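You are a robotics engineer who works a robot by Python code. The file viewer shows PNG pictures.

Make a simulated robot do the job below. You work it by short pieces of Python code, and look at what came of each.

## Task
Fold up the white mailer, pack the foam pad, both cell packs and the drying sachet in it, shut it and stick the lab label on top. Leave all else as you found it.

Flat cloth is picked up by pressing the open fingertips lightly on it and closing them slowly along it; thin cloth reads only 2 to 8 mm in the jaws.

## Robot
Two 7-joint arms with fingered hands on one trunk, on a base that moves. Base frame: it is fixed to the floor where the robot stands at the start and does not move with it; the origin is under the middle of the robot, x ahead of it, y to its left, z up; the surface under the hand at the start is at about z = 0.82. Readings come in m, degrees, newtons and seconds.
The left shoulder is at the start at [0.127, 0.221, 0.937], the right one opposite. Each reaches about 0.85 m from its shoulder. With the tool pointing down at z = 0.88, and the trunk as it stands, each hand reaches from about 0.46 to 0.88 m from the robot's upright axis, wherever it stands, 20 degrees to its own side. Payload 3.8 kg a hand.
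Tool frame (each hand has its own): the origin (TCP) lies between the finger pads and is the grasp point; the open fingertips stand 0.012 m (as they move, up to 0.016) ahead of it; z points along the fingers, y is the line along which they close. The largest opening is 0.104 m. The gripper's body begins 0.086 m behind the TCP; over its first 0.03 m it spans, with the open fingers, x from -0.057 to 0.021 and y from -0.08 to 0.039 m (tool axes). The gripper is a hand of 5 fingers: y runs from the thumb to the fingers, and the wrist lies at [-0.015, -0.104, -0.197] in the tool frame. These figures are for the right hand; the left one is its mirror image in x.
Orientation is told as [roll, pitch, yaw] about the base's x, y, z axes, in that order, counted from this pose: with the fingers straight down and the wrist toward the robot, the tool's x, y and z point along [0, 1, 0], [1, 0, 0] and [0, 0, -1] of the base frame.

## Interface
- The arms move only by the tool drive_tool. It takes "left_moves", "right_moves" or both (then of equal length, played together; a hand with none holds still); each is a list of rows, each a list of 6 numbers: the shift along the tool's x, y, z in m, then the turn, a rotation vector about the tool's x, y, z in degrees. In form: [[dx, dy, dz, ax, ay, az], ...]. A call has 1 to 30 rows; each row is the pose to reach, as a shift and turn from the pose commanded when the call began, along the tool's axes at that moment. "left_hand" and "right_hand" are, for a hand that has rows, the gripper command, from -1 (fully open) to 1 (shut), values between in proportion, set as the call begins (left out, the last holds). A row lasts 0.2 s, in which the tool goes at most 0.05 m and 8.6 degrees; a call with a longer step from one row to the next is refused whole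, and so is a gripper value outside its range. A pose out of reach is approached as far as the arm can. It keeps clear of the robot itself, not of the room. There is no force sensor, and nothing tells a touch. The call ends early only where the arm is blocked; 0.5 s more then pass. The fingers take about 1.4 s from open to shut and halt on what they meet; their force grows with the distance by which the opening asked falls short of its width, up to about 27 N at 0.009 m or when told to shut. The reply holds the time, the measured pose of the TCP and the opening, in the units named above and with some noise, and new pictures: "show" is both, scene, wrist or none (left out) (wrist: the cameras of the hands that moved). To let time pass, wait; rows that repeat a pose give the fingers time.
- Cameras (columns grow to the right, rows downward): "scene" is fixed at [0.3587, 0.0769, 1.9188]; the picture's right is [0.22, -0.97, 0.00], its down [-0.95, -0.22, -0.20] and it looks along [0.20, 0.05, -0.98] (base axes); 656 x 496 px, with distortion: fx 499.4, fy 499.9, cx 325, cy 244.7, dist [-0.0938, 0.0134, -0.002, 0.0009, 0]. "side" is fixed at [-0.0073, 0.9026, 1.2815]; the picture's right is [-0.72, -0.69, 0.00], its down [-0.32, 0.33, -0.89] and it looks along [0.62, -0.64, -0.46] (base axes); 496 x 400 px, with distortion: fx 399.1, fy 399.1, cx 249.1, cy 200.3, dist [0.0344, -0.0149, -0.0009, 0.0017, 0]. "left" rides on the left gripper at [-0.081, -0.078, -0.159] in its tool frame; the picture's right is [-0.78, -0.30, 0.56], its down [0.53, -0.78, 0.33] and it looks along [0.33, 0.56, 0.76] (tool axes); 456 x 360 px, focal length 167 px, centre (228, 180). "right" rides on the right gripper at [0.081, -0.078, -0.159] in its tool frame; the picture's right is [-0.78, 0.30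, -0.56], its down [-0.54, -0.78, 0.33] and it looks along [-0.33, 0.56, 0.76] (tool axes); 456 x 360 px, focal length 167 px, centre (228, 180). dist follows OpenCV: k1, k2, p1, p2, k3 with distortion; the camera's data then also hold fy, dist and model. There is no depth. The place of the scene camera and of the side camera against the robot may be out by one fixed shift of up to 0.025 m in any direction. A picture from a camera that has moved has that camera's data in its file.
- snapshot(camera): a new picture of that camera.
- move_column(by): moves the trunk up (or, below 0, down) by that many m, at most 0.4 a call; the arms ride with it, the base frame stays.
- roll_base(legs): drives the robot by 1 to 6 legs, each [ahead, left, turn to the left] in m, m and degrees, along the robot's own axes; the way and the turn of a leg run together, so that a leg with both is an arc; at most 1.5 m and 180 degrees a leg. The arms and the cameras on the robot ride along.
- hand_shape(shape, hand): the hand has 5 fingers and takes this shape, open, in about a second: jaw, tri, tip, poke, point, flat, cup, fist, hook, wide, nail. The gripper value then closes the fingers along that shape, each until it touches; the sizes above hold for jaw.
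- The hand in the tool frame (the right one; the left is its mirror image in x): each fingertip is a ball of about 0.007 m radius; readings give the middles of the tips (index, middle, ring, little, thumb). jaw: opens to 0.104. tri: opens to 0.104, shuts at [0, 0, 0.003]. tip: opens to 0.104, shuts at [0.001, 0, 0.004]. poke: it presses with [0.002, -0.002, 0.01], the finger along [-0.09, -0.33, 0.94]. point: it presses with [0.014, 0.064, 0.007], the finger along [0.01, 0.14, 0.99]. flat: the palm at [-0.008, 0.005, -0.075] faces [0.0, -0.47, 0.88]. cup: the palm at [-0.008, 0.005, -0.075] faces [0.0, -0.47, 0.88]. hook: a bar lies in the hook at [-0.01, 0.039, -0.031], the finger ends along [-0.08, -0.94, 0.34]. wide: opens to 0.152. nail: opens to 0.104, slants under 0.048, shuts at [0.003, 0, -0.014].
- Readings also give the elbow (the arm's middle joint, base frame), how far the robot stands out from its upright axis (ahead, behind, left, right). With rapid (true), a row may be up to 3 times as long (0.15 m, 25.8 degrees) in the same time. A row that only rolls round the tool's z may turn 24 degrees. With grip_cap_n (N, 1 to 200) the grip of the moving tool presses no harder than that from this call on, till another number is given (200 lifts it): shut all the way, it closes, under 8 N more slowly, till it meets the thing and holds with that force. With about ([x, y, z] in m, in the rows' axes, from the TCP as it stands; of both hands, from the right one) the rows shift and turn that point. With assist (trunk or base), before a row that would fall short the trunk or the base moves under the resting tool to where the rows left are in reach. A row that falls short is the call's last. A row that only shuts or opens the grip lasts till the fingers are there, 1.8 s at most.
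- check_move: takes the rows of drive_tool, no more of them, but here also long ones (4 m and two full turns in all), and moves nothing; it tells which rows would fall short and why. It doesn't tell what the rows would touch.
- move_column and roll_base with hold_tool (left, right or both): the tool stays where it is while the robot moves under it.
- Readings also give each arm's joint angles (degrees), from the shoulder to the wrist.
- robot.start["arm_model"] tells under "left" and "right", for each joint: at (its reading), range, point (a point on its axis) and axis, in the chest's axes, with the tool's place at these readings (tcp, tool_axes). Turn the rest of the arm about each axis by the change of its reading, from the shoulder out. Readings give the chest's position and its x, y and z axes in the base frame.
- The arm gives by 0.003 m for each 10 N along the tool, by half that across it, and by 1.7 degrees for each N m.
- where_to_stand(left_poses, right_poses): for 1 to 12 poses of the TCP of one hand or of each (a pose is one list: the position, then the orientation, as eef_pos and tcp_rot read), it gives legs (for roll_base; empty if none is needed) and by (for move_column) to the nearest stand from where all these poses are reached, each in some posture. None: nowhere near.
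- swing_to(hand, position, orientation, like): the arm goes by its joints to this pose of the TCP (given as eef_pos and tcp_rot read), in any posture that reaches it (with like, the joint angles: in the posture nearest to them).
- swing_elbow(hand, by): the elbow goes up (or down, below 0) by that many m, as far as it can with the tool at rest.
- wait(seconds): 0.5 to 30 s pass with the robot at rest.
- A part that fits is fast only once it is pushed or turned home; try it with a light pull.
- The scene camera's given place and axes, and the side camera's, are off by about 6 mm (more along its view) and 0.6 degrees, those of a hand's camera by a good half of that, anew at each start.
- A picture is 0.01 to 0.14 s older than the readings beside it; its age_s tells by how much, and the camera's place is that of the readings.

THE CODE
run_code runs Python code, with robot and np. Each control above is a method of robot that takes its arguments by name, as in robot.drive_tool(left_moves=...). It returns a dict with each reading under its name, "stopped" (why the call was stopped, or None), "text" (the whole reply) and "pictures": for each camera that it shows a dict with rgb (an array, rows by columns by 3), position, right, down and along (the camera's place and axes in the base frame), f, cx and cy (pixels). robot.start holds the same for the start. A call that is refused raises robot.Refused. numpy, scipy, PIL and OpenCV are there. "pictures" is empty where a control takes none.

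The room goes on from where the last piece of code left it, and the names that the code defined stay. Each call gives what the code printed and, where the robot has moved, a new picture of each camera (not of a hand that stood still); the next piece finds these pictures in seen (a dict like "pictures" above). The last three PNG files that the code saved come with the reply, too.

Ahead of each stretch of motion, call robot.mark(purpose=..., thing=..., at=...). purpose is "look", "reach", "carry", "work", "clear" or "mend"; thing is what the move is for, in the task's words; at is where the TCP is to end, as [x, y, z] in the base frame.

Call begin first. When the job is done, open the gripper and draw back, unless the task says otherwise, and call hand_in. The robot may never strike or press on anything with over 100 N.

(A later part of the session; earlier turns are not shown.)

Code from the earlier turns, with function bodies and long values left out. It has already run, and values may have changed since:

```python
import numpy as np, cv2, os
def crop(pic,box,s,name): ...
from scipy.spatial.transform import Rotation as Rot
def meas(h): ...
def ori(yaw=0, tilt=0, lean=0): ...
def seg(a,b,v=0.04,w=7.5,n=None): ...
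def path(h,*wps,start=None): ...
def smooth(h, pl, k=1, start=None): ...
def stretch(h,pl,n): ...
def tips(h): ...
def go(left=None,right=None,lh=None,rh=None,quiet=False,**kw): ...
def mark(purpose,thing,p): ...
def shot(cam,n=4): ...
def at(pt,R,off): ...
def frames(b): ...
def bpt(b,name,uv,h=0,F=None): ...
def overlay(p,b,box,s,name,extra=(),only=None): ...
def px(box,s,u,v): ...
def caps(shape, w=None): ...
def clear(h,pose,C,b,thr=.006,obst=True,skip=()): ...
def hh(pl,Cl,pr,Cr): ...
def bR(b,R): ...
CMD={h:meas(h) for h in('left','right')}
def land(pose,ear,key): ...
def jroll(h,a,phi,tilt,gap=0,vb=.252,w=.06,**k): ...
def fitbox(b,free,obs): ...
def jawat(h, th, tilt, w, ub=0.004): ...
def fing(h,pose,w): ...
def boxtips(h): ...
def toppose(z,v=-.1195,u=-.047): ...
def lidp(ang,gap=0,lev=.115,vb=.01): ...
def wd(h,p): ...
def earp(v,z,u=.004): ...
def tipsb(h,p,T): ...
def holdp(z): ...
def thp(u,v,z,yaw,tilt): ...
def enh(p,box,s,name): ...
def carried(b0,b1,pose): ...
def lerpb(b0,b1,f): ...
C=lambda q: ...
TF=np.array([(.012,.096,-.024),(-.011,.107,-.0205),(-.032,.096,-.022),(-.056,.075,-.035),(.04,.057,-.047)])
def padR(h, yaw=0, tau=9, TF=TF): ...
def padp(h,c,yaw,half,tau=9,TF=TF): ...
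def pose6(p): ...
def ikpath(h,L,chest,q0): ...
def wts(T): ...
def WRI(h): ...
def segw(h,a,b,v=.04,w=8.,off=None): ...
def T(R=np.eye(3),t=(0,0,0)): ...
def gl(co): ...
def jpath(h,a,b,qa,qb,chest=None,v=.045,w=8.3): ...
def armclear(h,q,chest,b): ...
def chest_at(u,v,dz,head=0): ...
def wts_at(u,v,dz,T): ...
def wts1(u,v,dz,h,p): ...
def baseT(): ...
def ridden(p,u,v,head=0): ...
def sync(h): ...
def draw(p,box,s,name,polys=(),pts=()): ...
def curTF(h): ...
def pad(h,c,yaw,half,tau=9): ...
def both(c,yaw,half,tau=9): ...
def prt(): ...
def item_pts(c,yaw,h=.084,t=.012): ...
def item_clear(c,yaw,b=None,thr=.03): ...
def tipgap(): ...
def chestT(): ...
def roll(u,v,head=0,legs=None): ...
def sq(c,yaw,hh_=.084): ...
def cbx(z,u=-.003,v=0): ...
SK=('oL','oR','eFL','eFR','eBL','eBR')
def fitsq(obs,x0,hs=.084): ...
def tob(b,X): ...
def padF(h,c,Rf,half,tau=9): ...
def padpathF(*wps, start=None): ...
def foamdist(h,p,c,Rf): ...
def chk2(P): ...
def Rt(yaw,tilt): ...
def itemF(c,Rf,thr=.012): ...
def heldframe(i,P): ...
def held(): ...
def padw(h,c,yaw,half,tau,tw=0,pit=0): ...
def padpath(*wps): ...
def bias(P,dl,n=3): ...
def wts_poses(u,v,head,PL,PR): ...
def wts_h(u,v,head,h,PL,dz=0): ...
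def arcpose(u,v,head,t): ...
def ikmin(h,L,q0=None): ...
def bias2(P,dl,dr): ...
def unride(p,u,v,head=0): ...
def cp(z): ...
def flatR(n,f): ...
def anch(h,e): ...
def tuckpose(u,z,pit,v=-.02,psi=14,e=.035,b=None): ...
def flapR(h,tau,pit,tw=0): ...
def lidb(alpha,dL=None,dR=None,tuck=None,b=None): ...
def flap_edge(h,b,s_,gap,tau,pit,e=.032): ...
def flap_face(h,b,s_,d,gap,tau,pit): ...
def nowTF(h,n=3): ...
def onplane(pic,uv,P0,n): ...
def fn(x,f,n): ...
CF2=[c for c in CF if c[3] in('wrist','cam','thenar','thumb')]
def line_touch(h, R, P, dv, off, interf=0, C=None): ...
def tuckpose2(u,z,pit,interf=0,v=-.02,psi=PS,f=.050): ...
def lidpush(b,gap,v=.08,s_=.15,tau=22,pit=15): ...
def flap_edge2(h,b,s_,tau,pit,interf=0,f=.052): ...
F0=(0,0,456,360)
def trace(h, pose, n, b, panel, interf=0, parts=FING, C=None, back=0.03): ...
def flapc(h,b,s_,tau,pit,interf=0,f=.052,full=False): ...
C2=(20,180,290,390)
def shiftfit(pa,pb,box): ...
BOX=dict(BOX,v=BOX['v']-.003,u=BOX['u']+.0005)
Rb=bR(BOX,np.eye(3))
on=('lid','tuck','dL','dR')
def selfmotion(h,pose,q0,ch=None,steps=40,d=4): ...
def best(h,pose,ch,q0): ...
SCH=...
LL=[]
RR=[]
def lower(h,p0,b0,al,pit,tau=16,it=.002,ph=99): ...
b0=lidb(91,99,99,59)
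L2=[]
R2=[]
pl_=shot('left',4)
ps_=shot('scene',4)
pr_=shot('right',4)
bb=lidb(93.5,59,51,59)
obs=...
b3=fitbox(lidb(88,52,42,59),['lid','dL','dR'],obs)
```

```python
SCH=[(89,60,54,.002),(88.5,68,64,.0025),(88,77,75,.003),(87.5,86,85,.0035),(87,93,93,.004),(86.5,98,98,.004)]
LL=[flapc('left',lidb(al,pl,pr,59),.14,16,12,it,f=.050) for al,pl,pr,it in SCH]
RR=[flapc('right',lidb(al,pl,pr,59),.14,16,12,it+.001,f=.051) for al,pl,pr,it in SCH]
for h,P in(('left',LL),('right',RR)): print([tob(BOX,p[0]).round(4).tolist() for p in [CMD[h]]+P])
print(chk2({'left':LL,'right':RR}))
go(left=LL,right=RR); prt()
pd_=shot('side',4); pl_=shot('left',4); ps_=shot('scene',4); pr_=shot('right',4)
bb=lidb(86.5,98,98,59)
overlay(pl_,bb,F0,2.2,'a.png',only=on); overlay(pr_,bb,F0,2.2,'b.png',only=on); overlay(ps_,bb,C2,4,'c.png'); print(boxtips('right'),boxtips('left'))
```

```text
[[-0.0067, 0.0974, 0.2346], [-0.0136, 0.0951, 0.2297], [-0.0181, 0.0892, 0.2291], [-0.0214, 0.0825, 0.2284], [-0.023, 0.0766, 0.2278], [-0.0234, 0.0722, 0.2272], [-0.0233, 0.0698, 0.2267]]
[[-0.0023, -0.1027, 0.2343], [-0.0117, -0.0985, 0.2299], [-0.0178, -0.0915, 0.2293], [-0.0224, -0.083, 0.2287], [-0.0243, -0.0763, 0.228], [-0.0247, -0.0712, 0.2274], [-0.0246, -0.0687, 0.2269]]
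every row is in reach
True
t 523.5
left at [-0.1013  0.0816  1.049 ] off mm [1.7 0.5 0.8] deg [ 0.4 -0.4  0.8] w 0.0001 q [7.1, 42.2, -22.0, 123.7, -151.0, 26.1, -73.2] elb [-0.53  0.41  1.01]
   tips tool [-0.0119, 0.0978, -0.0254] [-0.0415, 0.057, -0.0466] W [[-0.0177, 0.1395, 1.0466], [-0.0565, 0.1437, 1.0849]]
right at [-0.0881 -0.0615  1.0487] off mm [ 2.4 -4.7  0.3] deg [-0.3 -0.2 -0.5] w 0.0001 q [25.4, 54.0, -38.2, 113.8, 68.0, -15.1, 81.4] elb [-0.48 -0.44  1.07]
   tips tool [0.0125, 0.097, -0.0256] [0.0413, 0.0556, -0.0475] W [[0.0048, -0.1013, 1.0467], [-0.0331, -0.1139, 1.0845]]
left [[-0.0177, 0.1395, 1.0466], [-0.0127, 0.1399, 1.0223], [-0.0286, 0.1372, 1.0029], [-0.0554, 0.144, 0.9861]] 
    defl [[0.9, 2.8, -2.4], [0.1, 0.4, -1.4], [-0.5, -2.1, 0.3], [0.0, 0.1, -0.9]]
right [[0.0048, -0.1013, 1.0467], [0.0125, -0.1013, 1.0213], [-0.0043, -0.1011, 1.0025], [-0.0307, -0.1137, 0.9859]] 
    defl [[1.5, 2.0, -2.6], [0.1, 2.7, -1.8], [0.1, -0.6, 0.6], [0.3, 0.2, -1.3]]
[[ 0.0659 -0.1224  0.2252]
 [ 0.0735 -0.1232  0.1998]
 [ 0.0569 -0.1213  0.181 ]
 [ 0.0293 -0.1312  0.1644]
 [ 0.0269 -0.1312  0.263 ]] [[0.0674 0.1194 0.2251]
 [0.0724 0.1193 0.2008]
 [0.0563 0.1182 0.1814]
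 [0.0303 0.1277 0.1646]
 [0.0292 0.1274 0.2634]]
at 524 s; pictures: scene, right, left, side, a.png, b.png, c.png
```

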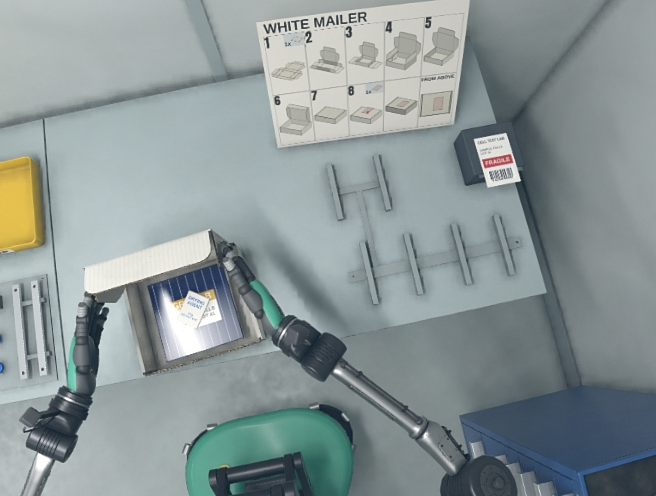

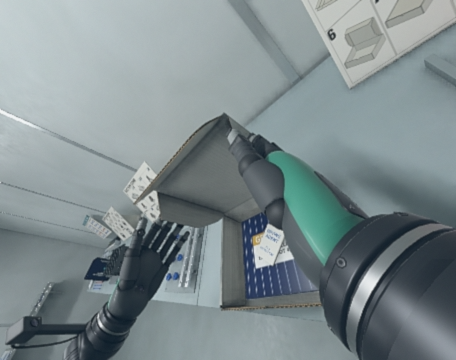

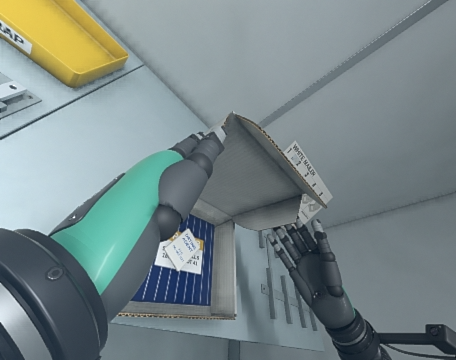

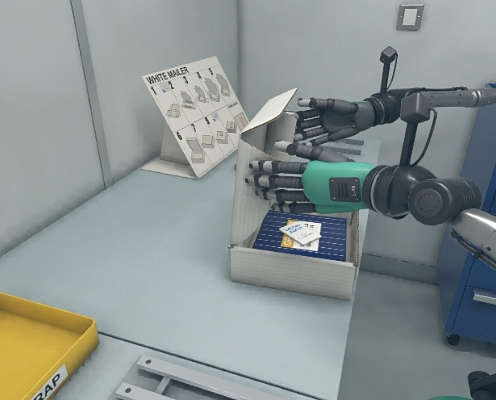

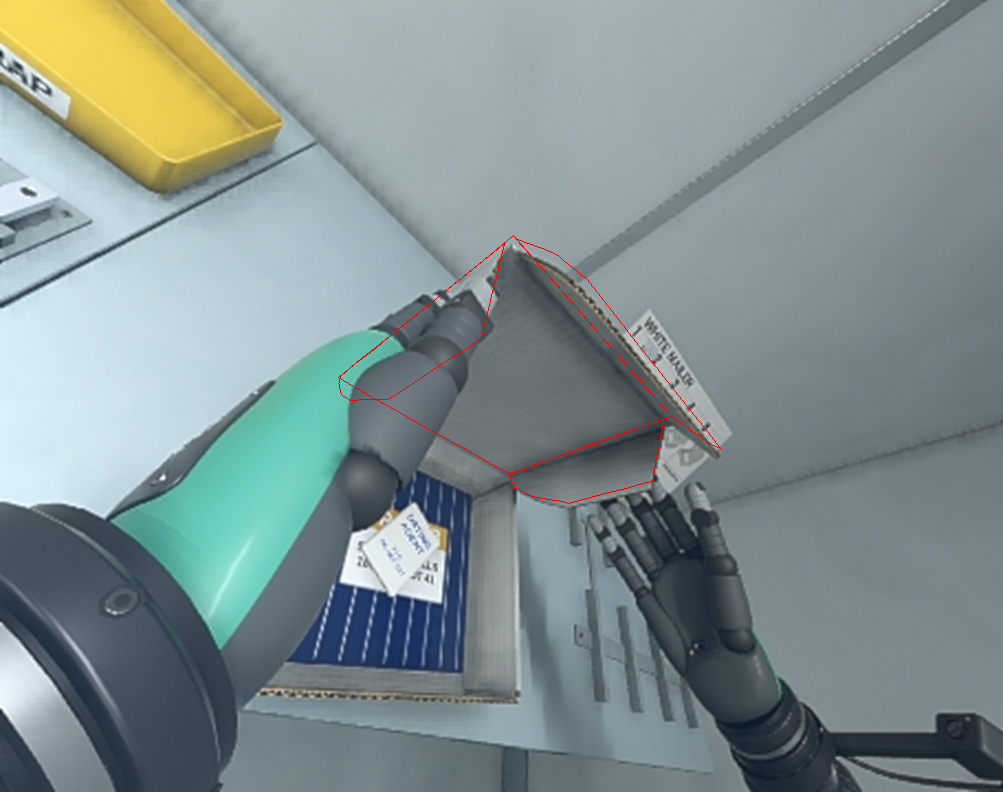

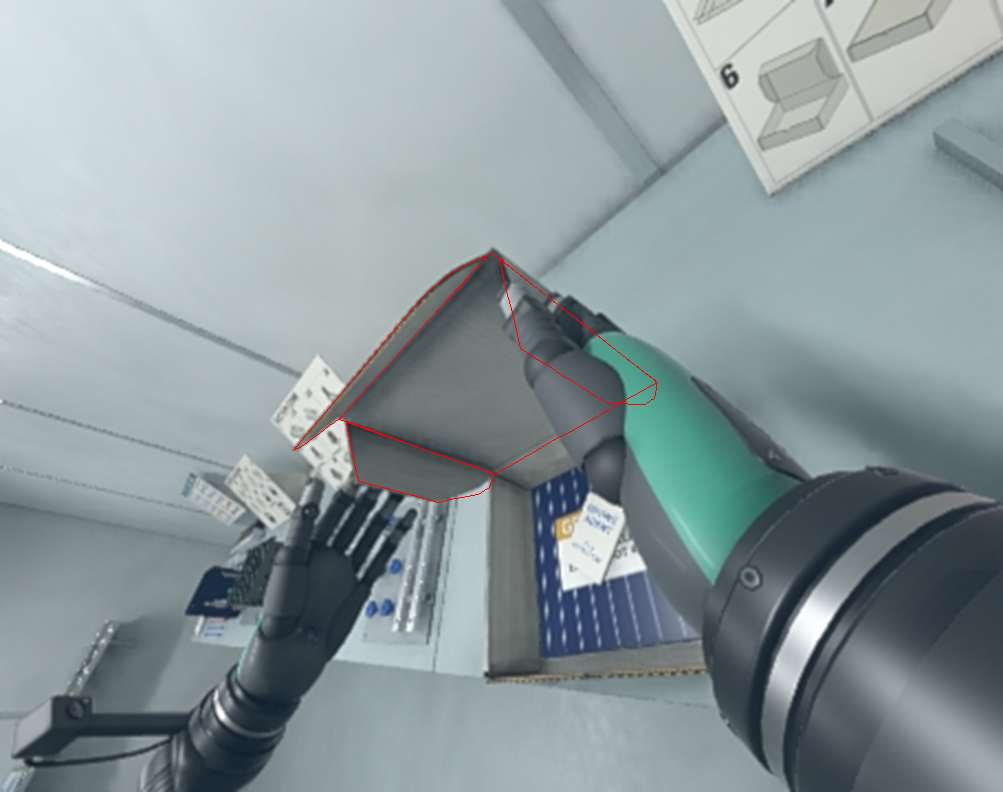

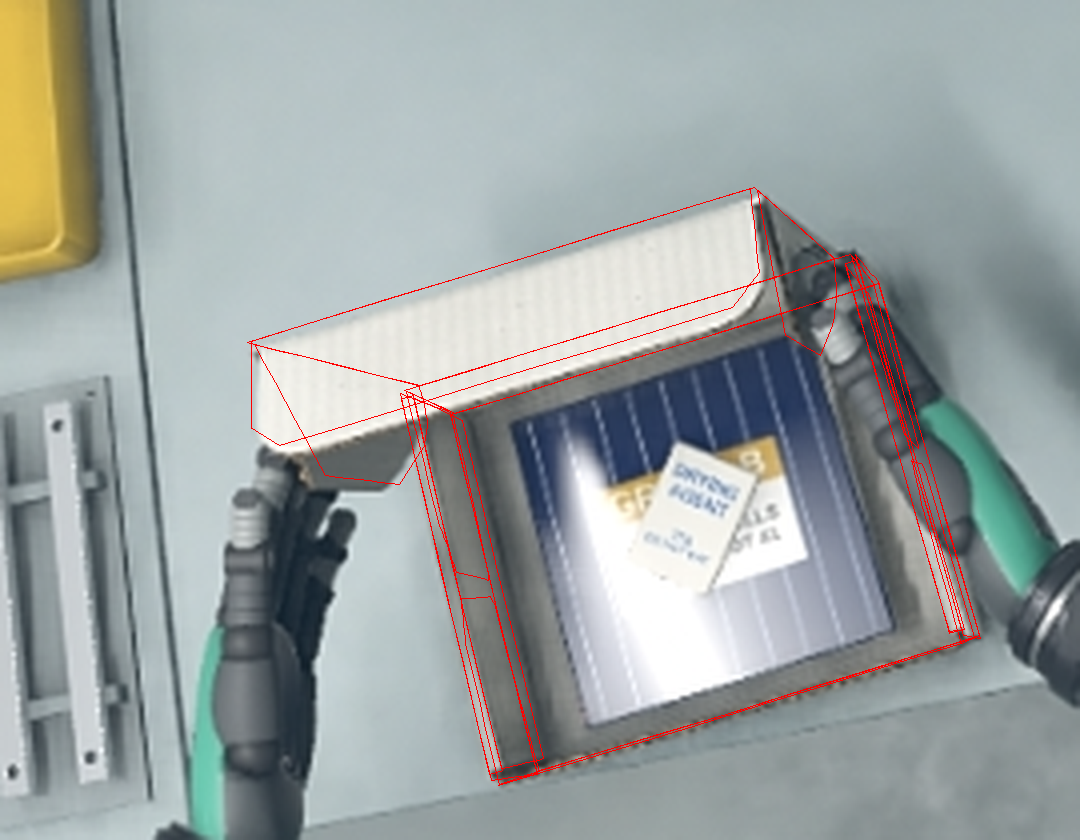

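```python
Z1=(70,250,150,320); Z2=(195,215,260,285)
enh(ps_,Z1,11,'a.png'); enh(ps_,Z2,11,'b.png'); enh(pd_,(215,80,320,270),5.5,'c.png')
```

```text
at 524 s; pictures: a.png, b.png, c.png
```

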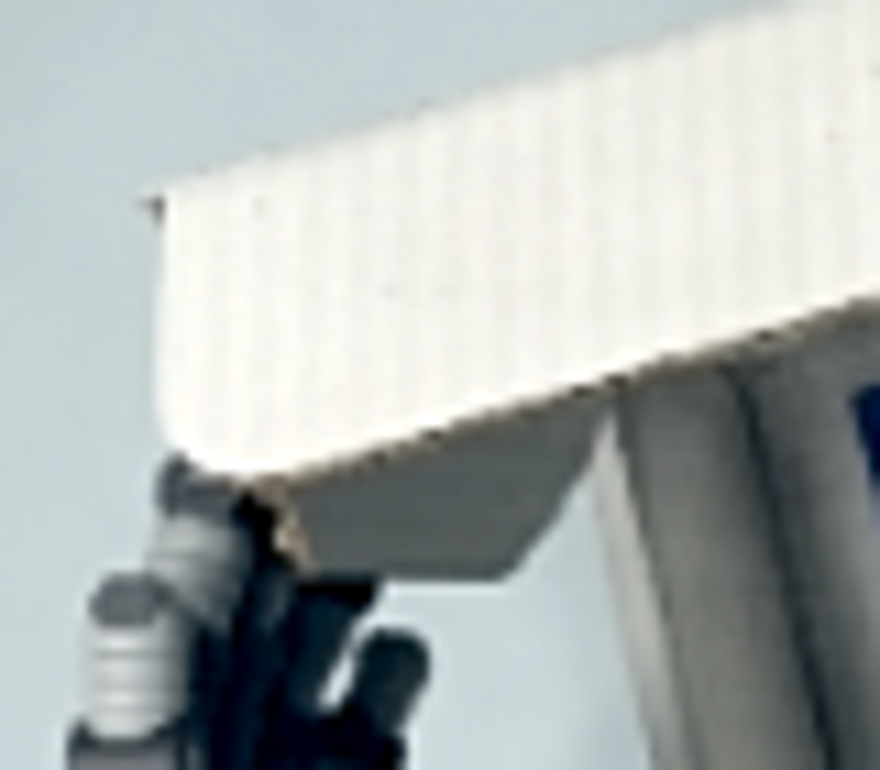

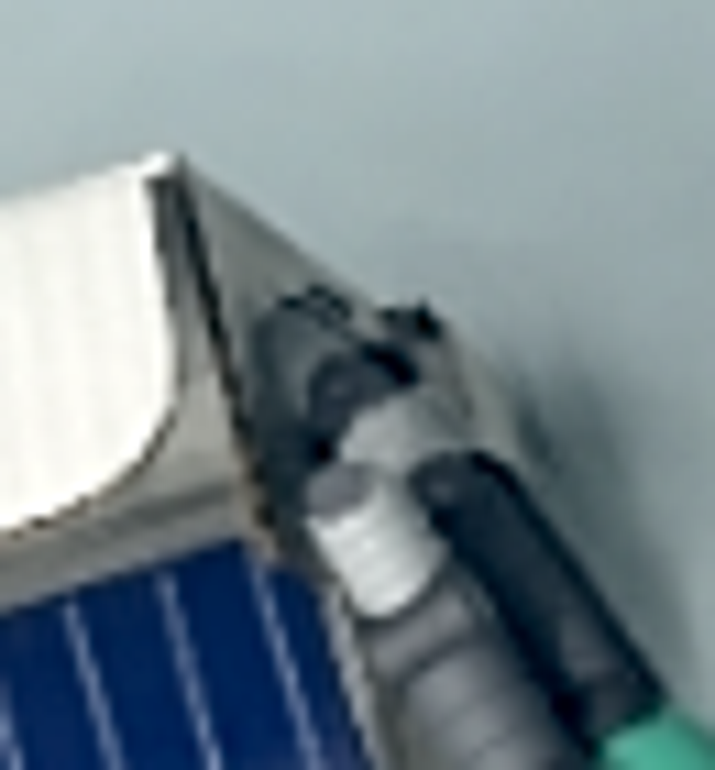

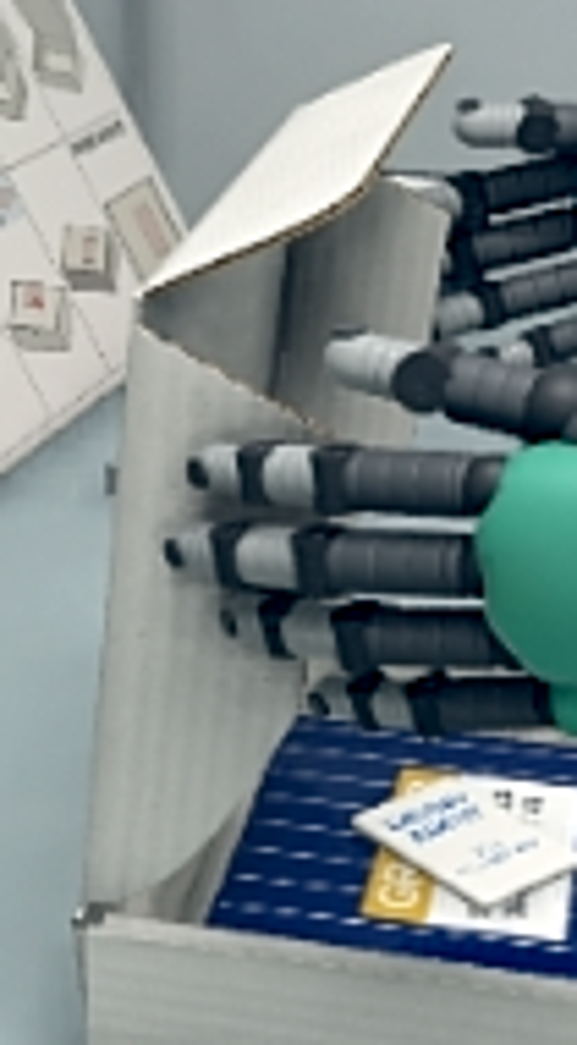

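```python
Z3=(215,80,320,270)
obs=[(ps_,'lid',(.37,.1138),px(Z1,11,150,200)),(ps_,'lid',(.37,-.1138),px(Z2,11,176,160)),(ps_,'dL',(.3426,.1748),px(Z1,11,300,570)),(ps_,'dL',(.2585,.1748),px(Z1,11,505,580)),(ps_,'dR',(.3426,-.1748),px(Z2,11,275,560)),
(pd_,'lid',(.37,.1138),px(Z3,5.5,140,297)),(pd_,'dL',(.3426,.1748),px(Z3,5.5,330,442)),(pd_,'dR',(.3426,-.1748),px(Z3,5.5,448,210))]
b4=fitbox(lidb(86,92,92,59),['lid','dL','dR','v'],obs); print(180-b4['B']-b4['lid'])
b4=fitbox(lidb(86,92,92,59),['lid','dL','dR'],obs); print(180-b4['B']-b4['lid'])
for h,k in(('left','dL'),('right','dR')):
    Fk=np.linalg.inv(frames(b4)[k]); print(h,((Fk@np.c_[tips(h),np.ones(5)].T).T[:,:3]-[.171,(.1138 if h=='left' else -.1138),0]).round(4).tolist())
overlay(ps_,b4,C2,4,'c.png')
```

```text
{'lid': 6.5806, 'dL': 86.282, 'dR': 95.8224, 'v': 0.0114} res [ 0.  -1.2 -0.5 -1.5 -0.5  0.5 -0.5  0.9 -0.3 -1.3  0.1  0.9  2.9 -1.
  1.   0.6]
85.69967127281558
{'lid': 6.6523, 'dL': 88.8619, 'dR': 93.4221} res [-1.4 -0.8 -1.9 -1.1 -0.4  0.6 -0.4  0.8 -0.3 -1.2 -0.3  1.5  3.  -1.
  1.   0.6]
85.62790559499624
left [[0.158, 0.025, -0.0051], [0.1334, 0.0219, -0.005], [0.1152, 0.0394, -0.0036], [0.1005, 0.0667, -0.0125], [0.1991, 0.0603, -0.0124]]
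right [[0.1582, -0.0259, -0.0102], [0.1323, -0.0202, -0.0107], [0.1149, -0.0382, -0.0098], [0.1004, -0.0663, -0.0214], [0.1989, -0.0612, -0.0211]]
at 524 s; pictures: c.png
```

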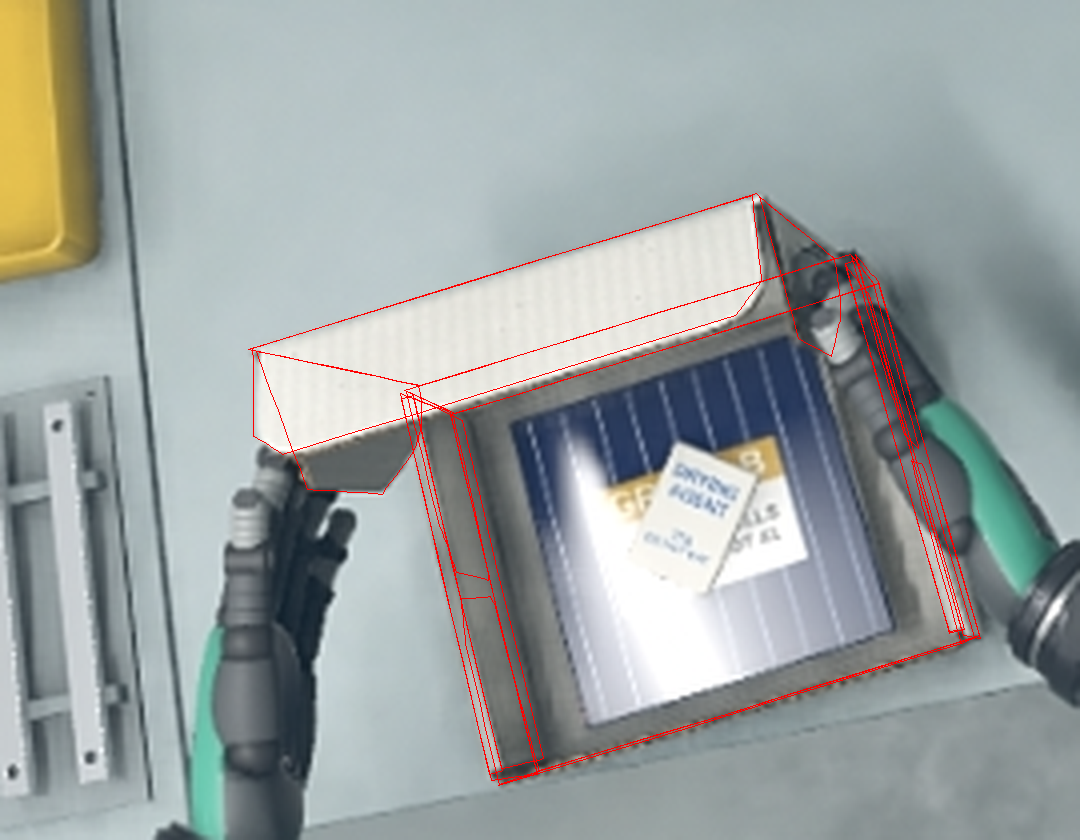

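```python
BOX=dict(BOX,v=.0120)
b4=lidb(85.7,87,95,59); P0={h:CMD[h] for h in CMD}
def lower2(h,al,pit,push,tw,tau=16):
    s=1 if h=='left' else -1; piv=TF[0]*[-s,1,1]; p0=P0[h]
    X=frames(lidb(al))['lid']@np.linalg.inv(frames(b4)['lid'])@np.r_[p0[0]+p0[1]@piv,1]
    return at(X[:3]+Rb@[0,-s*push,0],bR(BOX,flapR(h,tau,pit,tw)),piv)
for tw in(-3,3):
    p=lower2('left',62,8,0,tw); print(tw,tob(BOX,p[0]+(TF*[-1,1,1])@p[1].T).round(4)[:3,1]); p=lower2('right',62,8,0,tw); print(tw,tob(BOX,p[0]+TF@p[1].T).round(4)[:3,1])
```

```text
-3 [0.1168 0.1164 0.1162]
-3 [-0.1118 -0.1114 -0.1112]
3 [0.1168 0.1186 0.1206]
3 [-0.1118 -0.1136 -0.1155]
at 524 s; pictures: none, as the robot has not moved
```

```python
S2=[(83,12,.5,-.5),(77,11.5,1,-1.5),(70.5,10.5,1,-2.5),(64,9.5,1,-3),(58,8.5,1,-3.5)]
LL=[lower2('left',al,pit,.0045*k,tw) for al,pit,k,tw in S2]; RR=[lower2('right',al,pit,.0007*k,tw) for al,pit,k,tw in S2]
S3_=[(52,7.5,1,-3.5),(46,6.5,1,-3.5),(41,6,1,-3.5)]
L2=[lower2('left',al,pit,.0045*k,tw) for al,pit,k,tw in S3_]; R2=[lower2('right',al,pit,.0007*k,tw) for al,pit,k,tw in S3_]
print(chk2({'left':LL+L2,'right':RR+R2})); print(clear('left',L2[-1],CF2,lidb(41,96,96,59),.012))
mark('work','white mailer lid',R2[-1][0])
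go(left=LL,right=RR); prt()
pd_=shot('side',4); pl_=shot('left',4); ps_=shot('scene',4); pr_=shot('right',4)
bb=lidb(58,96,96,59)
Z3=(215,90,385,290); overlay(pd_,bb,Z3,5,'a.png',only=on); crop(pr_,(120,100,340,340),4,'b.png'); overlay(ps_,bb,C2,4,'c.png',only=on); print(boxtips('right'),boxtips('left'))
```

```text
every row is in reach
True
{'thumb/tuck': 8, 'ring/dL': -4, 'middle/dL': -7, 'index/dL': -7, 'little/oL': 11, 'little/sL': 8, 'little/iL': 9}
t 525.3
left at [-0.1689  0.0693  1.0139] off mm [-0.4 -0.1  2.2] deg [0.  0.  0.6] w 0.0962 q [-14.4, 30.5, -14.8, 129.4, -148.1, 18.0, -92.0] elb [-0.62  0.37  0.98]
   tips tool [-0.0126, 0.0946, -0.0246] [-0.0415, 0.057, -0.0466] W [[-0.0882, 0.1257, 1.0119], [-0.1261, 0.1342, 1.0469]]
right at [-0.1568 -0.063   1.0113] off mm [-0.2 -1.   0. ] deg [-0.4 -0.  -0.6] w 0.0001 q [6.7, 58.0, -33.6, 121.3, 62.1, -1.8, 81.8] elb [-0.54 -0.45  1.07]
   tips tool [0.0122, 0.0966, -0.024] [0.0413, 0.0556, -0.0475] W [[-0.0645, -0.1021, 1.0089], [-0.1035, -0.1187, 1.0447]]
left [[-0.0882, 0.1257, 1.0119], [-0.0799, 0.1234, 0.9873], [-0.0921, 0.1252, 0.9665], [-0.1207, 0.1272, 0.9485]] 
    defl [[1.6, -0.4, -1.6], [0.5, -0.9, 1.0], [-0.4, 1.5, -1.9], [0.0, 0.1, -0.9]]
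right [[-0.0645, -0.1021, 1.0089], [-0.0584, -0.0963, 0.9856], [-0.0713, -0.1018, 0.9645], [-0.0979, -0.111, 0.9465]] 
    defl [[1.2, 1.6, -1.0], [1.2, -1.0, 3.3], [-0.2, 0.3, -1.0], [0.3, 0.2, -1.3]]
[[-0.003  -0.1144  0.1874]
 [ 0.0036 -0.1092  0.1641]
 [-0.0098 -0.1134  0.143 ]
 [-0.0371 -0.1199  0.125 ]
 [-0.0435 -0.127   0.2232]] [[-0.0039  0.1147  0.1904]
 [ 0.0041  0.1116  0.1658]
 [-0.0078  0.1145  0.145 ]
 [-0.0361  0.1194  0.127 ]
 [-0.0408  0.1269  0.2254]]
at 526 s; pictures: scene, right, left, side, a.png, b.png, c.png
```

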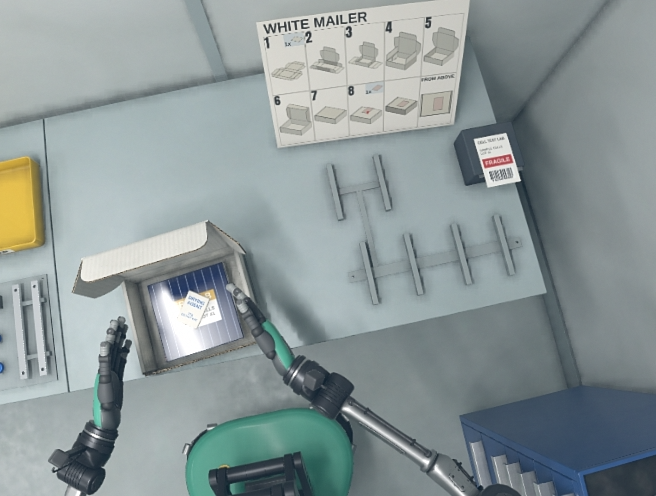

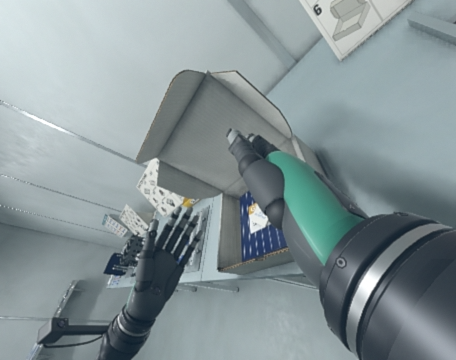

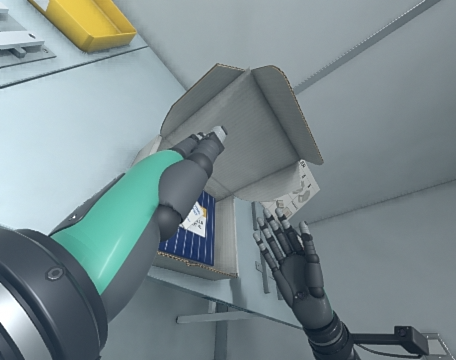

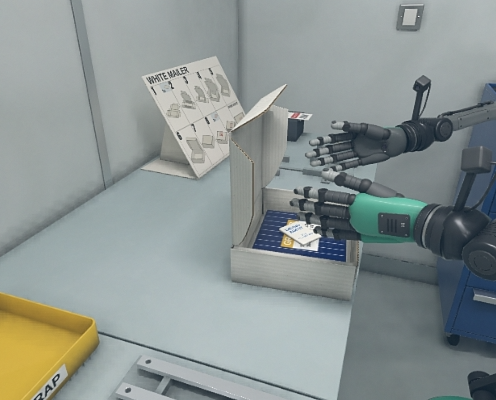

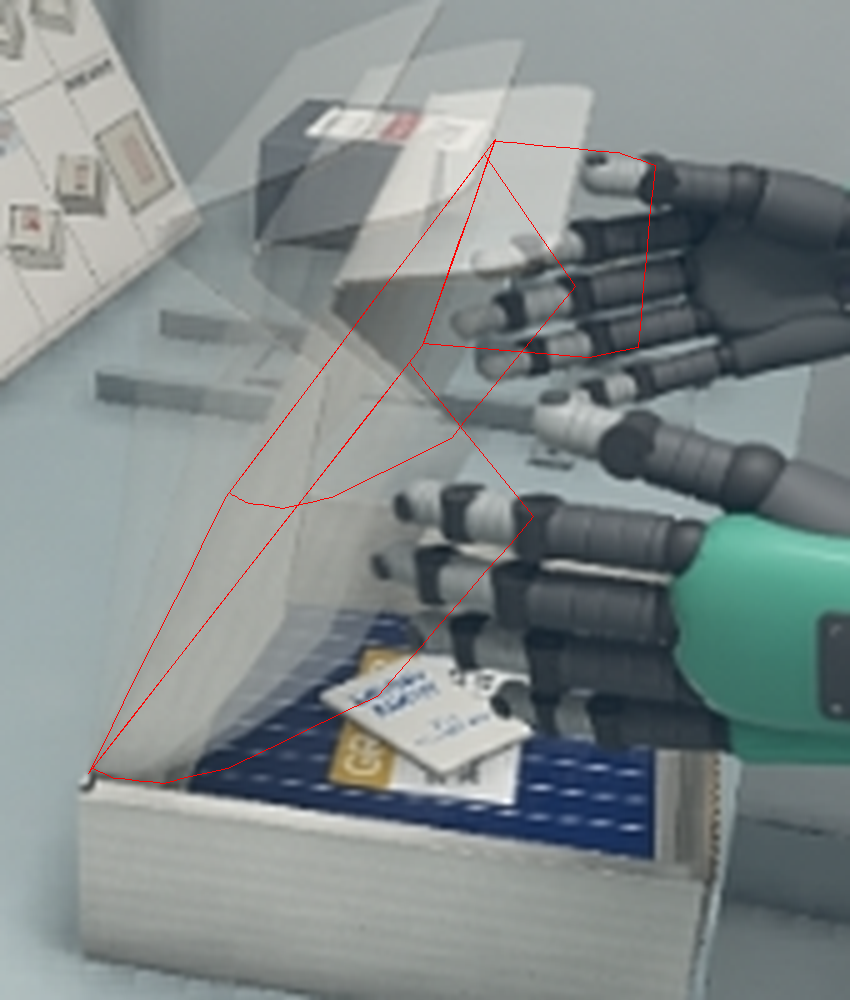

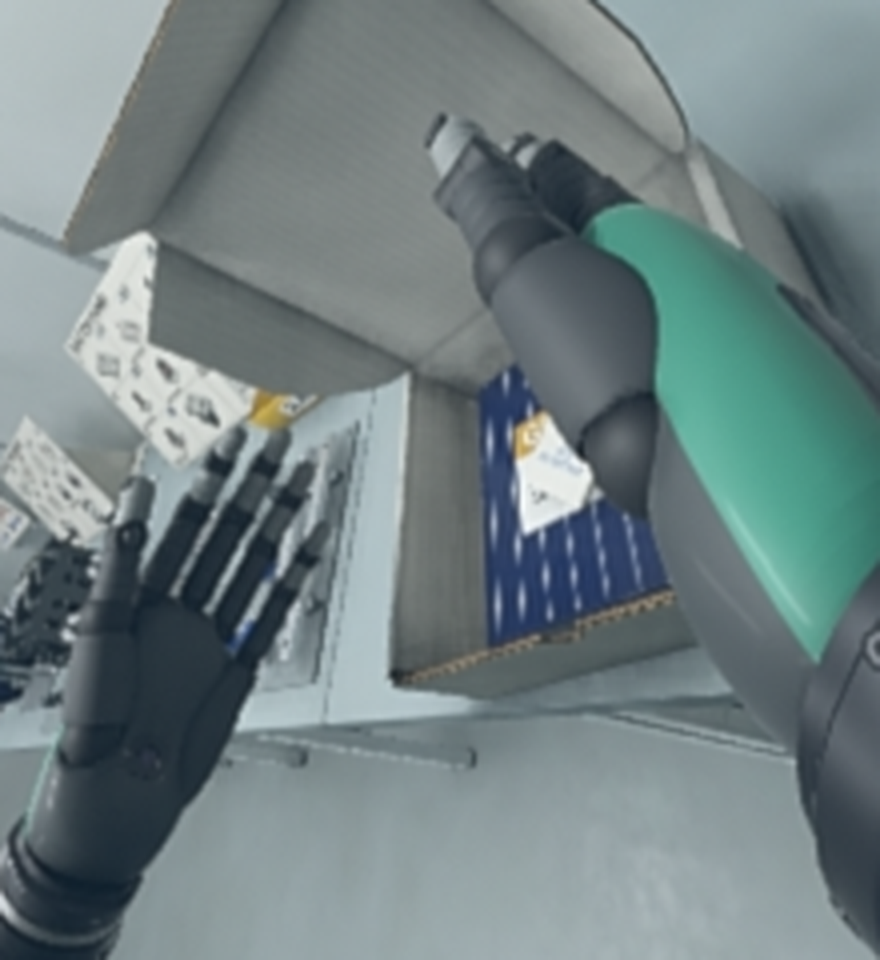

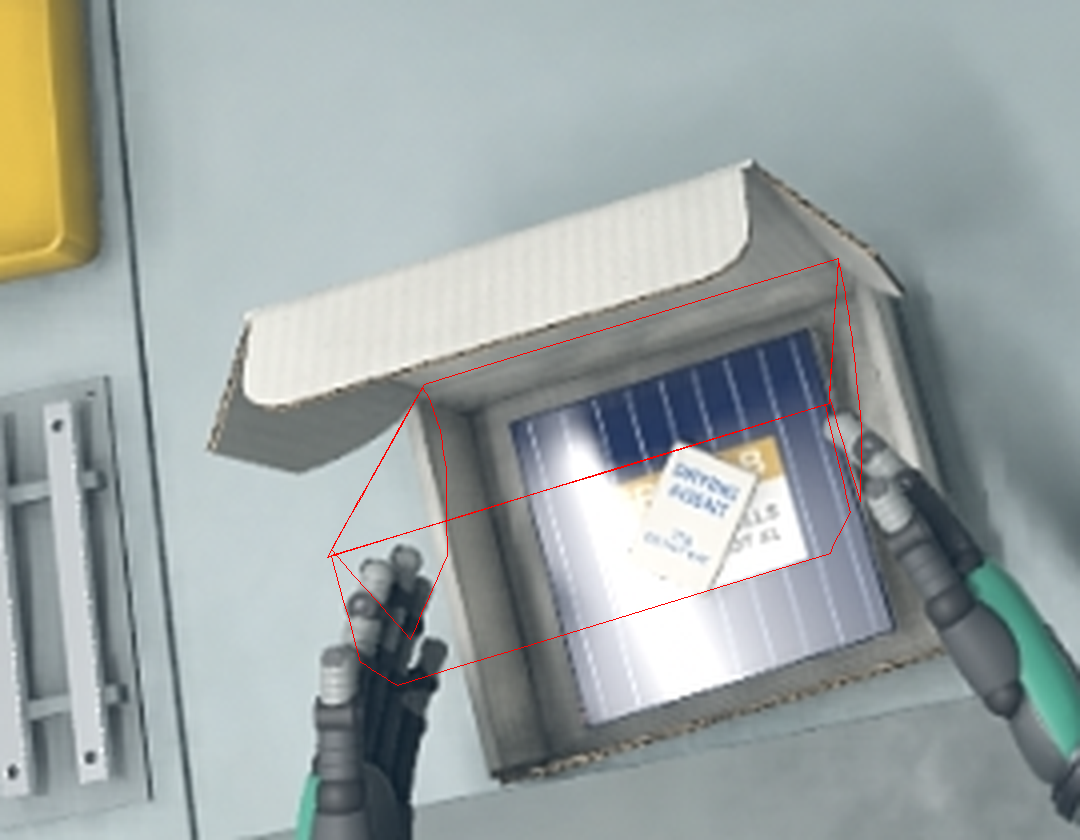

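```python
ghost=pd_
pd_=shot('side',4); pl_=shot('left',4); ps_=shot('scene',6); pr_=shot('right',4)
bg=fitbox(lidb(66,96,96,59),['lid'],[(ghost,'lid',(.37,.1138),px(Z3,5,333,283))]); print('ghost alpha',180-bg['B']-bg['lid'])
obs=[(ps_,'lid',(.37,.1138),px(C2,4,247,315)),(ps_,'lid',(.37,-.1138),px(C2,4,751,161)),(ps_,'dL',(.3426,.1748),px(C2,4,208,448)),(ps_,'dL',(.2585,.1748),px(C2,4,300,471)),(ps_,'dR',(.2585,-.1748),px(C2,4,902,293))]
b5=fitbox(lidb(91,53,53,59),['lid','dL','dR','v'],obs); print(180-b5['B']-b5['lid'])
overlay(ps_,b5,C2,4,'a.png'); overlay(pr_,b5,(120,50,340,290),4,'b.png'); overlay(pd_,b5,(215,70,385,310),4.5,'c.png')
```

```text
{'lid': 24.9981} res [-0.7  1.4]
ghost alpha 67.28212654560852
{'lid': 2.1453, 'dL': 48.7436, 'dR': 54.3586, 'v': 0.0116} res [-0.1 -0.3  0.3 -0.6  0.5  0.7 -1.1  0.3  0.3  0.2]
90.13499891508665
at 526 s; pictures: a.png, b.png, c.png
```

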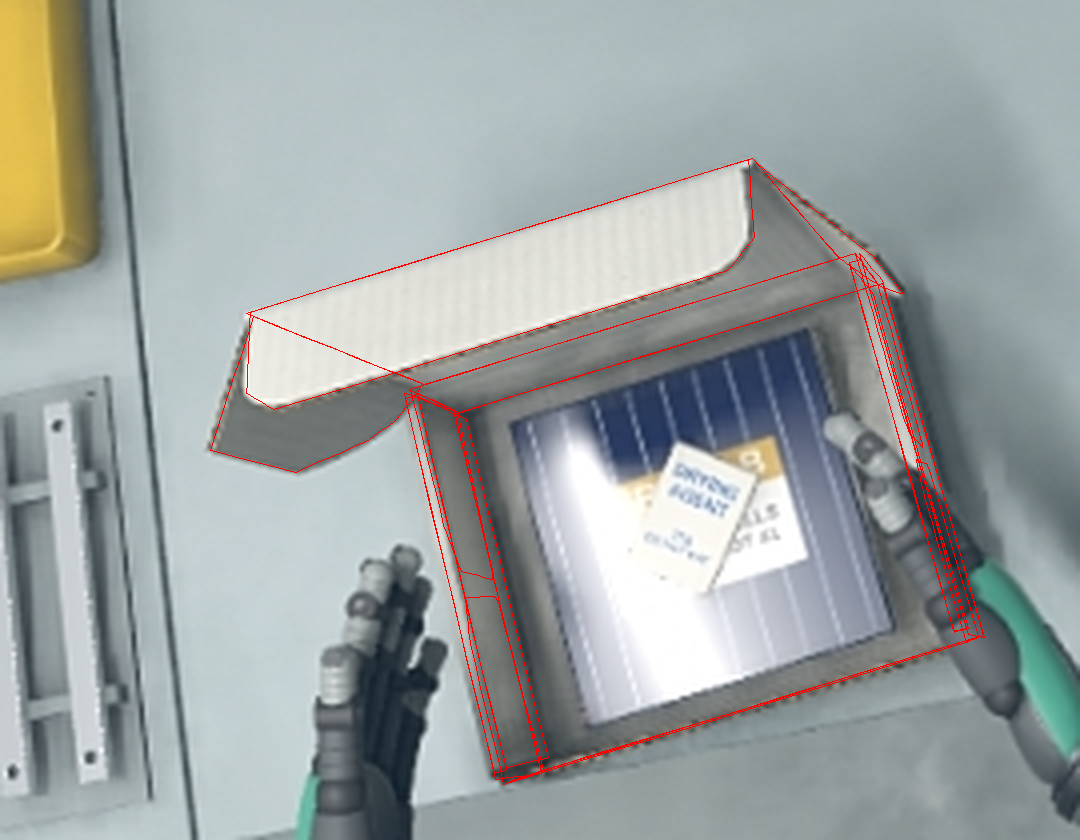

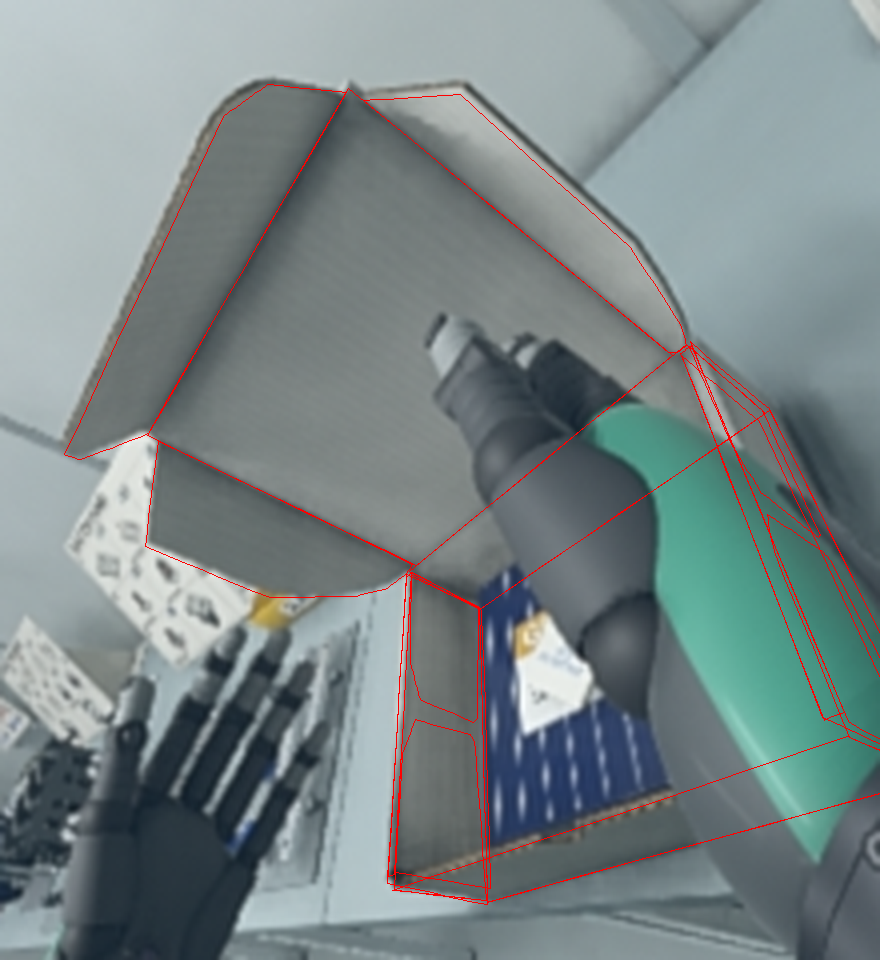

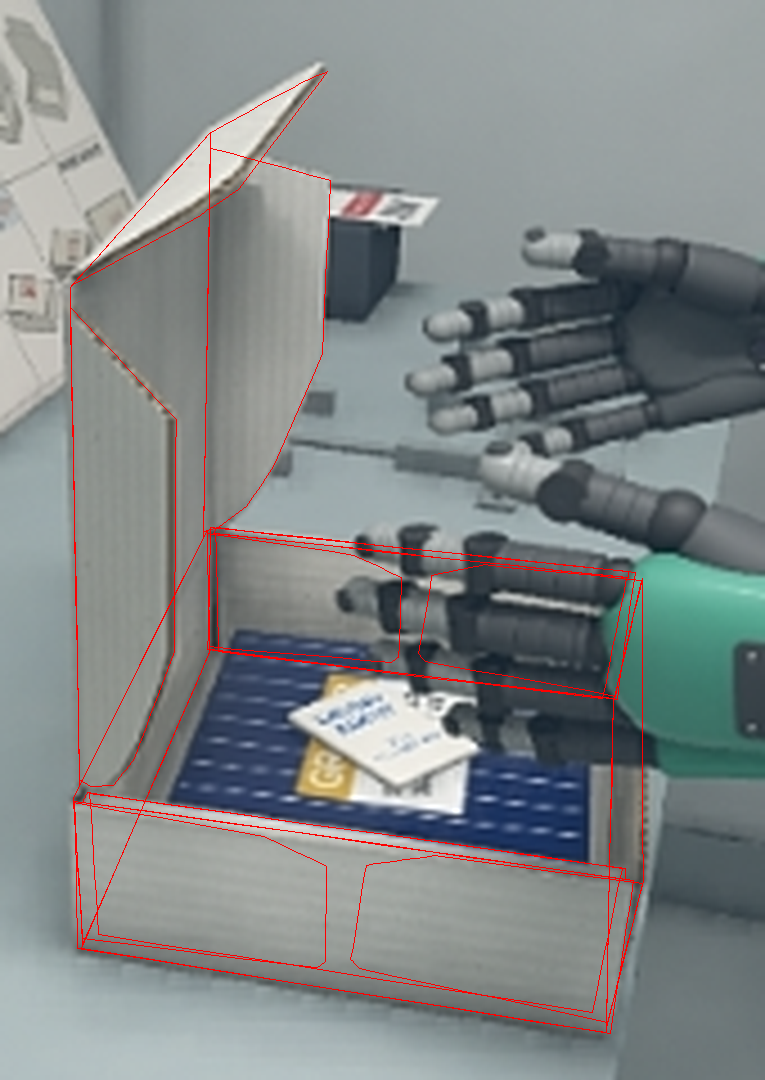

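```python
BOX=dict(b5,v=.012); Rb=bR(BOX,np.eye(3))
WJ=.052; CJ=caps('jaw',WJ); yj=WJ/2+.007
IXT=np.array([.006,yj,.004]); THT=np.array([0,-yj,.003])
def corner(al,vI,sI,yaw,beta,gap=0,lean=0):
    # right jaw: index tip on the lid's outer face at (sI, vI); hand turned by yaw, then tipped by beta about the box's width axis
    b=lidb(al); R=Rb@Rot.from_euler('y',-beta,degrees=True).as_matrix()@Rot.from_euler('x',lean,degrees=True).as_matrix()@ori(yaw)
    return at(bpt(b,'lid',(.171+sI,vI),-(.0085+gap)),R,IXT)
def onflap(p,b,h='right',pt=THT):
    k='dR' if h=='right' else 'dL'; X=p[0]+p[1]@pt
    return ((np.linalg.inv(frames(b)[k])@np.r_[X,1])[:3]-[.171,(-.1138 if h=='right' else .1138),0]).round(4)
for lean in(0,8,-8):
  print('lean',lean)
  for al,ph,vI,sI,beta,gap in((90,53,-.112,.158,0,.008),(88,70,-.092,.158,0,0),(85,96,-.078,.158,0,0),(65,96,-.078,.152,12,0),(40,96,-.078,.145,28,0)):
    p=corner(al,vI,sI,44,beta,gap,lean); b=lidb(al,ph,ph,59); print(al,ph,onflap(p,b),clear('right',p,CJ,b,.012,skip=SK))
```

```text
lean 0
90 53 [ 0.159  -0.0505 -0.0225] {'index/lid': 7, 'thumb/dR': 12, 'index/dR': 8}
88 70 [ 0.1605 -0.0424 -0.0148] {'middle/lid': 11, 'index/lid': -1, 'index/tuck': 7, 'thumb/dR': 4}
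85 96 [ 0.1628 -0.0329 -0.0179] {'middle/lid': 11, 'index/lid': -1, 'thumb/tuck': 10, 'index/tuck': 9, 'thenar/tuck': 4, 'thumb/dR': 7}
65 96 [ 0.1627 -0.0318 -0.0178] {'middle/lid': 11, 'index/lid': -1, 'thumb/tuck': 10, 'thenar/tuck': 7, 'thumb/dR': 7}
40 96 [ 0.1622 -0.0296 -0.0176] {'middle/lid': 10, 'index/lid': 0, 'thumb/tuck': 9, 'thenar/tuck': 9, 'thumb/dR': 7}
lean 8
90 53 [ 0.152  -0.0503 -0.0222] {'index/lid': 7, 'thumb/dR': 12, 'index/dR': 8}
88 70 [ 0.1535 -0.0425 -0.0144] {'middle/lid': 11, 'index/lid': -1, 'index/tuck': 7, 'thumb/dR': 4}
85 96 [ 0.1558 -0.0335 -0.0176] {'middle/lid': 11, 'index/lid': -1, 'index/tuck': 9, 'thenar/tuck': 8, 'thumb/dR': 7}
65 96 [ 0.1559 -0.0334 -0.0176] {'middle/lid': 11, 'index/lid': -1, 'thenar/tuck': 9, 'thumb/dR': 7}
40 96 [ 0.1557 -0.0322 -0.0175] {'middle/lid': 10, 'index/lid': 0, 'thenar/tuck': 10, 'thumb/dR': 7}
lean -8
90 53 [ 0.166  -0.0501 -0.022 ] {'index/lid': 7, 'index/tuck': 12, 'thumb/dR': 11, 'index/dR': 8}
88 70 [ 0.1675 -0.0419 -0.0143] {'middle/lid': 11, 'index/lid': -1, 'index/tuck': 6, 'thenar/tuck': 7, 'thumb/dR': 4}
85 96 [ 0.1697 -0.0323 -0.0172] {'middle/lid': 11, 'index/lid': -1, 'thumb/tuck': 2, 'index/tuck': 8, 'thenar/tuck': 3, 'thumb/dR': 7}
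65 96 [ 0.1695 -0.0303 -0.017 ] {'middle/lid': 11, 'index/lid': -1, 'thumb/tuck': 3, 'thenar/tuck': 8, 'thumb/dR': 6}
40 96 [ 0.1686 -0.0271 -0.0167] {'middle/lid': 11, 'index/lid': 0, 'thumb/tuck': 3, 'thenar/tuck': 11, 'thumb/dR': 6}
at 526 s; pictures: none, as the robot has not moved
```

```python
YC,LN=40,10
def cornerT(al,ph,sI,beta,it=.0015,gap=0):
    b=lidb(al,ph,ph,59); p=corner(al,-.085,sI,YC,beta,gap,LN)
    return trace('right',p,Rb@np.array([0,1.,0]),b,'dR',it,parts=['thumb'],C=CJ2,back=.06)[0]
CJ2=[c if c[3]!='thumb' else (c[0],c[1],c[2]-.0008,c[3]) for c in CJ]
b5=lidb(90.1,49,53,59)
RC=cornerT(90,53,.160,0,-.007,.010); print(onflap(RC,b5),tob(BOX,RC[0]+RC[1]@IXT),clear('right',RC,CJ,b5,.015,skip=SK))
RA=(RC[0]+Rb@[-.028,-.030,.062],RC[1]); RB=(RC[0]+Rb@[0,-.012,.045],RC[1])
mid=seg(CMD['right'],RA,n=2)[0]
RR=path('right',(mid[0]+Rb@[-.025,-.02,.01],mid[1],.04,8.3),(*RA,.04,8.3),(*RB,.03,8),(*RC,.02,8)); RR=smooth('right',RR,2)
print(len(RR),[min(list(clear('right',p,CJ,b5,.03,skip=SK).values())+[30]) for p in RR])
for x in ikmin('right',RR)[::3]: print(x)
LC=flapc('left',b5,.14,16,12,-.008,f=.055); p0,R0_=CMD['left']
LL=path('left',(p0+Rb@[.012,.04,.012],R0_,.02,8),(LC[0]+Rb@[-.025,.012,-.004],LC[1],.02,8),(*LC,.015,8)); LL=smooth('left',stretch('left',LL,len(RR)),2)
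print([min(list(clear('left',p,CF2,b5,.03,skip=SK).values())+[30]) for p in LL])
FS=[(90,52,.000),(88.5,63,.001),(87,75,.0015),(85.5,87,.002),(84,97,.002)]
RF=[cornerT(al,ph+1,.160,0,it,g) for (al,ph,it),g in zip(FS,(.006,.002,0,0,0))]
LF=[flapc('left',lidb(al,ph,ph,59),.14,16,12,it+.001,f=.054) for al,ph,it in FS]
LS=[(78,.159,4,11.5,-1),(71,.157,9,10.5,-2),(64,.155,13,9.5,-3),(57,.153,18,8.5,-3),(50,.151,22,7.5,-3),(44,.149,26,6.5,-3)]
P0={'left':LF[-1]}; b4=lidb(84,97,97,59)
RL=[cornerT(al,98,sI,be,.002) for al,sI,be,pit,tw in LS]; LLo=[lower2('left',al,pit,0,tw) for al,sI,be,pit,tw in LS]
print(chk2({'left':LL+LF+LLo,'right':RR+RF+RL}))
for p,q,x in zip(RL,LLo,LS): b=lidb(x[0],98,98,59); print(onflap(p,b),onflap(q,b,'left',TF[0]*[-1,1,1]),onflap(q,b,'left',TF[1]*[-1,1,1]),clear('right',p,CJ,b,.008,skip=SK),hh(q,CF2,p,CJ))
print(ikmin('right',RR+RF+RL)[-1])
```

```text
[ 0.1528 -0.047  -0.0151] [ 0.12276522 -0.10771859  0.22944497] {'index/lid': 9, 'thumb/dR': 5, 'index/dR': 11}
17 [30, 30, 30, 30, 30, 27, 17, 11, 14, 14, 15, 16, 12, 7, 8, 8, 5]
([34, 69, -60, 119, 63, 5, 87], array([-0.498, -0.476,  1.131]))
([107, 69, -126, 112, 18, 13, 134], array([-0.449, -0.477,  1.246]))
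([129, 56, -142, 100, 1, 24, 143], array([-0.415, -0.443,  1.317]))
([131, 40, -144, 83, -7, 35, 140], array([-0.374, -0.388,  1.356]))
([126, 29, -142, 68, -12, 41, 135], array([-0.34 , -0.337,  1.357]))
([120, 25, -141, 64, -11, 39, 133], array([-0.322, -0.321,  1.335]))
[30, 30, 30, 30, 30, 30, 28, 22, 16, 10, 7, 7, 7, 6, 5, 6, 7]
every row is in reach
True
[ 0.1584 -0.038  -0.0077] [ 0.1554  0.0336 -0.0068] [ 0.1306  0.0316 -0.0073] {'index/lid': -1, 'thumb/tuck': 8, 'thenar/tuck': 1, 'thumb/dR': -3} (174, 'index', 'index')
[ 0.158  -0.038  -0.0077] [ 0.1554  0.0336 -0.0068] [ 0.1305  0.0344 -0.0072] {'index/lid': -1, 'thumb/tuck': 8, 'thenar/tuck': 1, 'thumb/dR': -3} (174, 'index', 'index')
[ 0.1585 -0.0379 -0.0077] [ 0.1554  0.0336 -0.0068] [ 0.1308  0.0372 -0.0071] {'index/lid': -1, 'thumb/tuck': 7, 'thenar/tuck': 2, 'thumb/dR': -3} (174, 'index', 'index')
[ 0.1582 -0.0378 -0.0077] [ 0.1554  0.0336 -0.0068] [ 0.1313  0.0397 -0.0073] {'index/lid': 0, 'thumb/tuck': 7, 'thenar/tuck': 2, 'thumb/dR': -3} (174, 'index', 'index')
[ 0.1586 -0.0374 -0.0077] [ 0.1554  0.0336 -0.0068] [ 0.132   0.0422 -0.0075] {'index/lid': -1, 'thumb/tuck': 7, 'thenar/tuck': 3, 'thumb/dR': -3} (174, 'index', 'index')
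[ 0.1582 -0.0371 -0.0077] [ 0.1554  0.0336 -0.0068] [ 0.1329  0.0442 -0.0077] {'index/lid': -1, 'thumb/tuck': 7, 'thenar/tuck': 4, 'thumb/dR': -3} (174, 'index', 'index')
([123, 47, -145, 116, -29, -17, 122], array([-0.38 , -0.414,  1.317]))
at 526 s; pictures: scene, side
```

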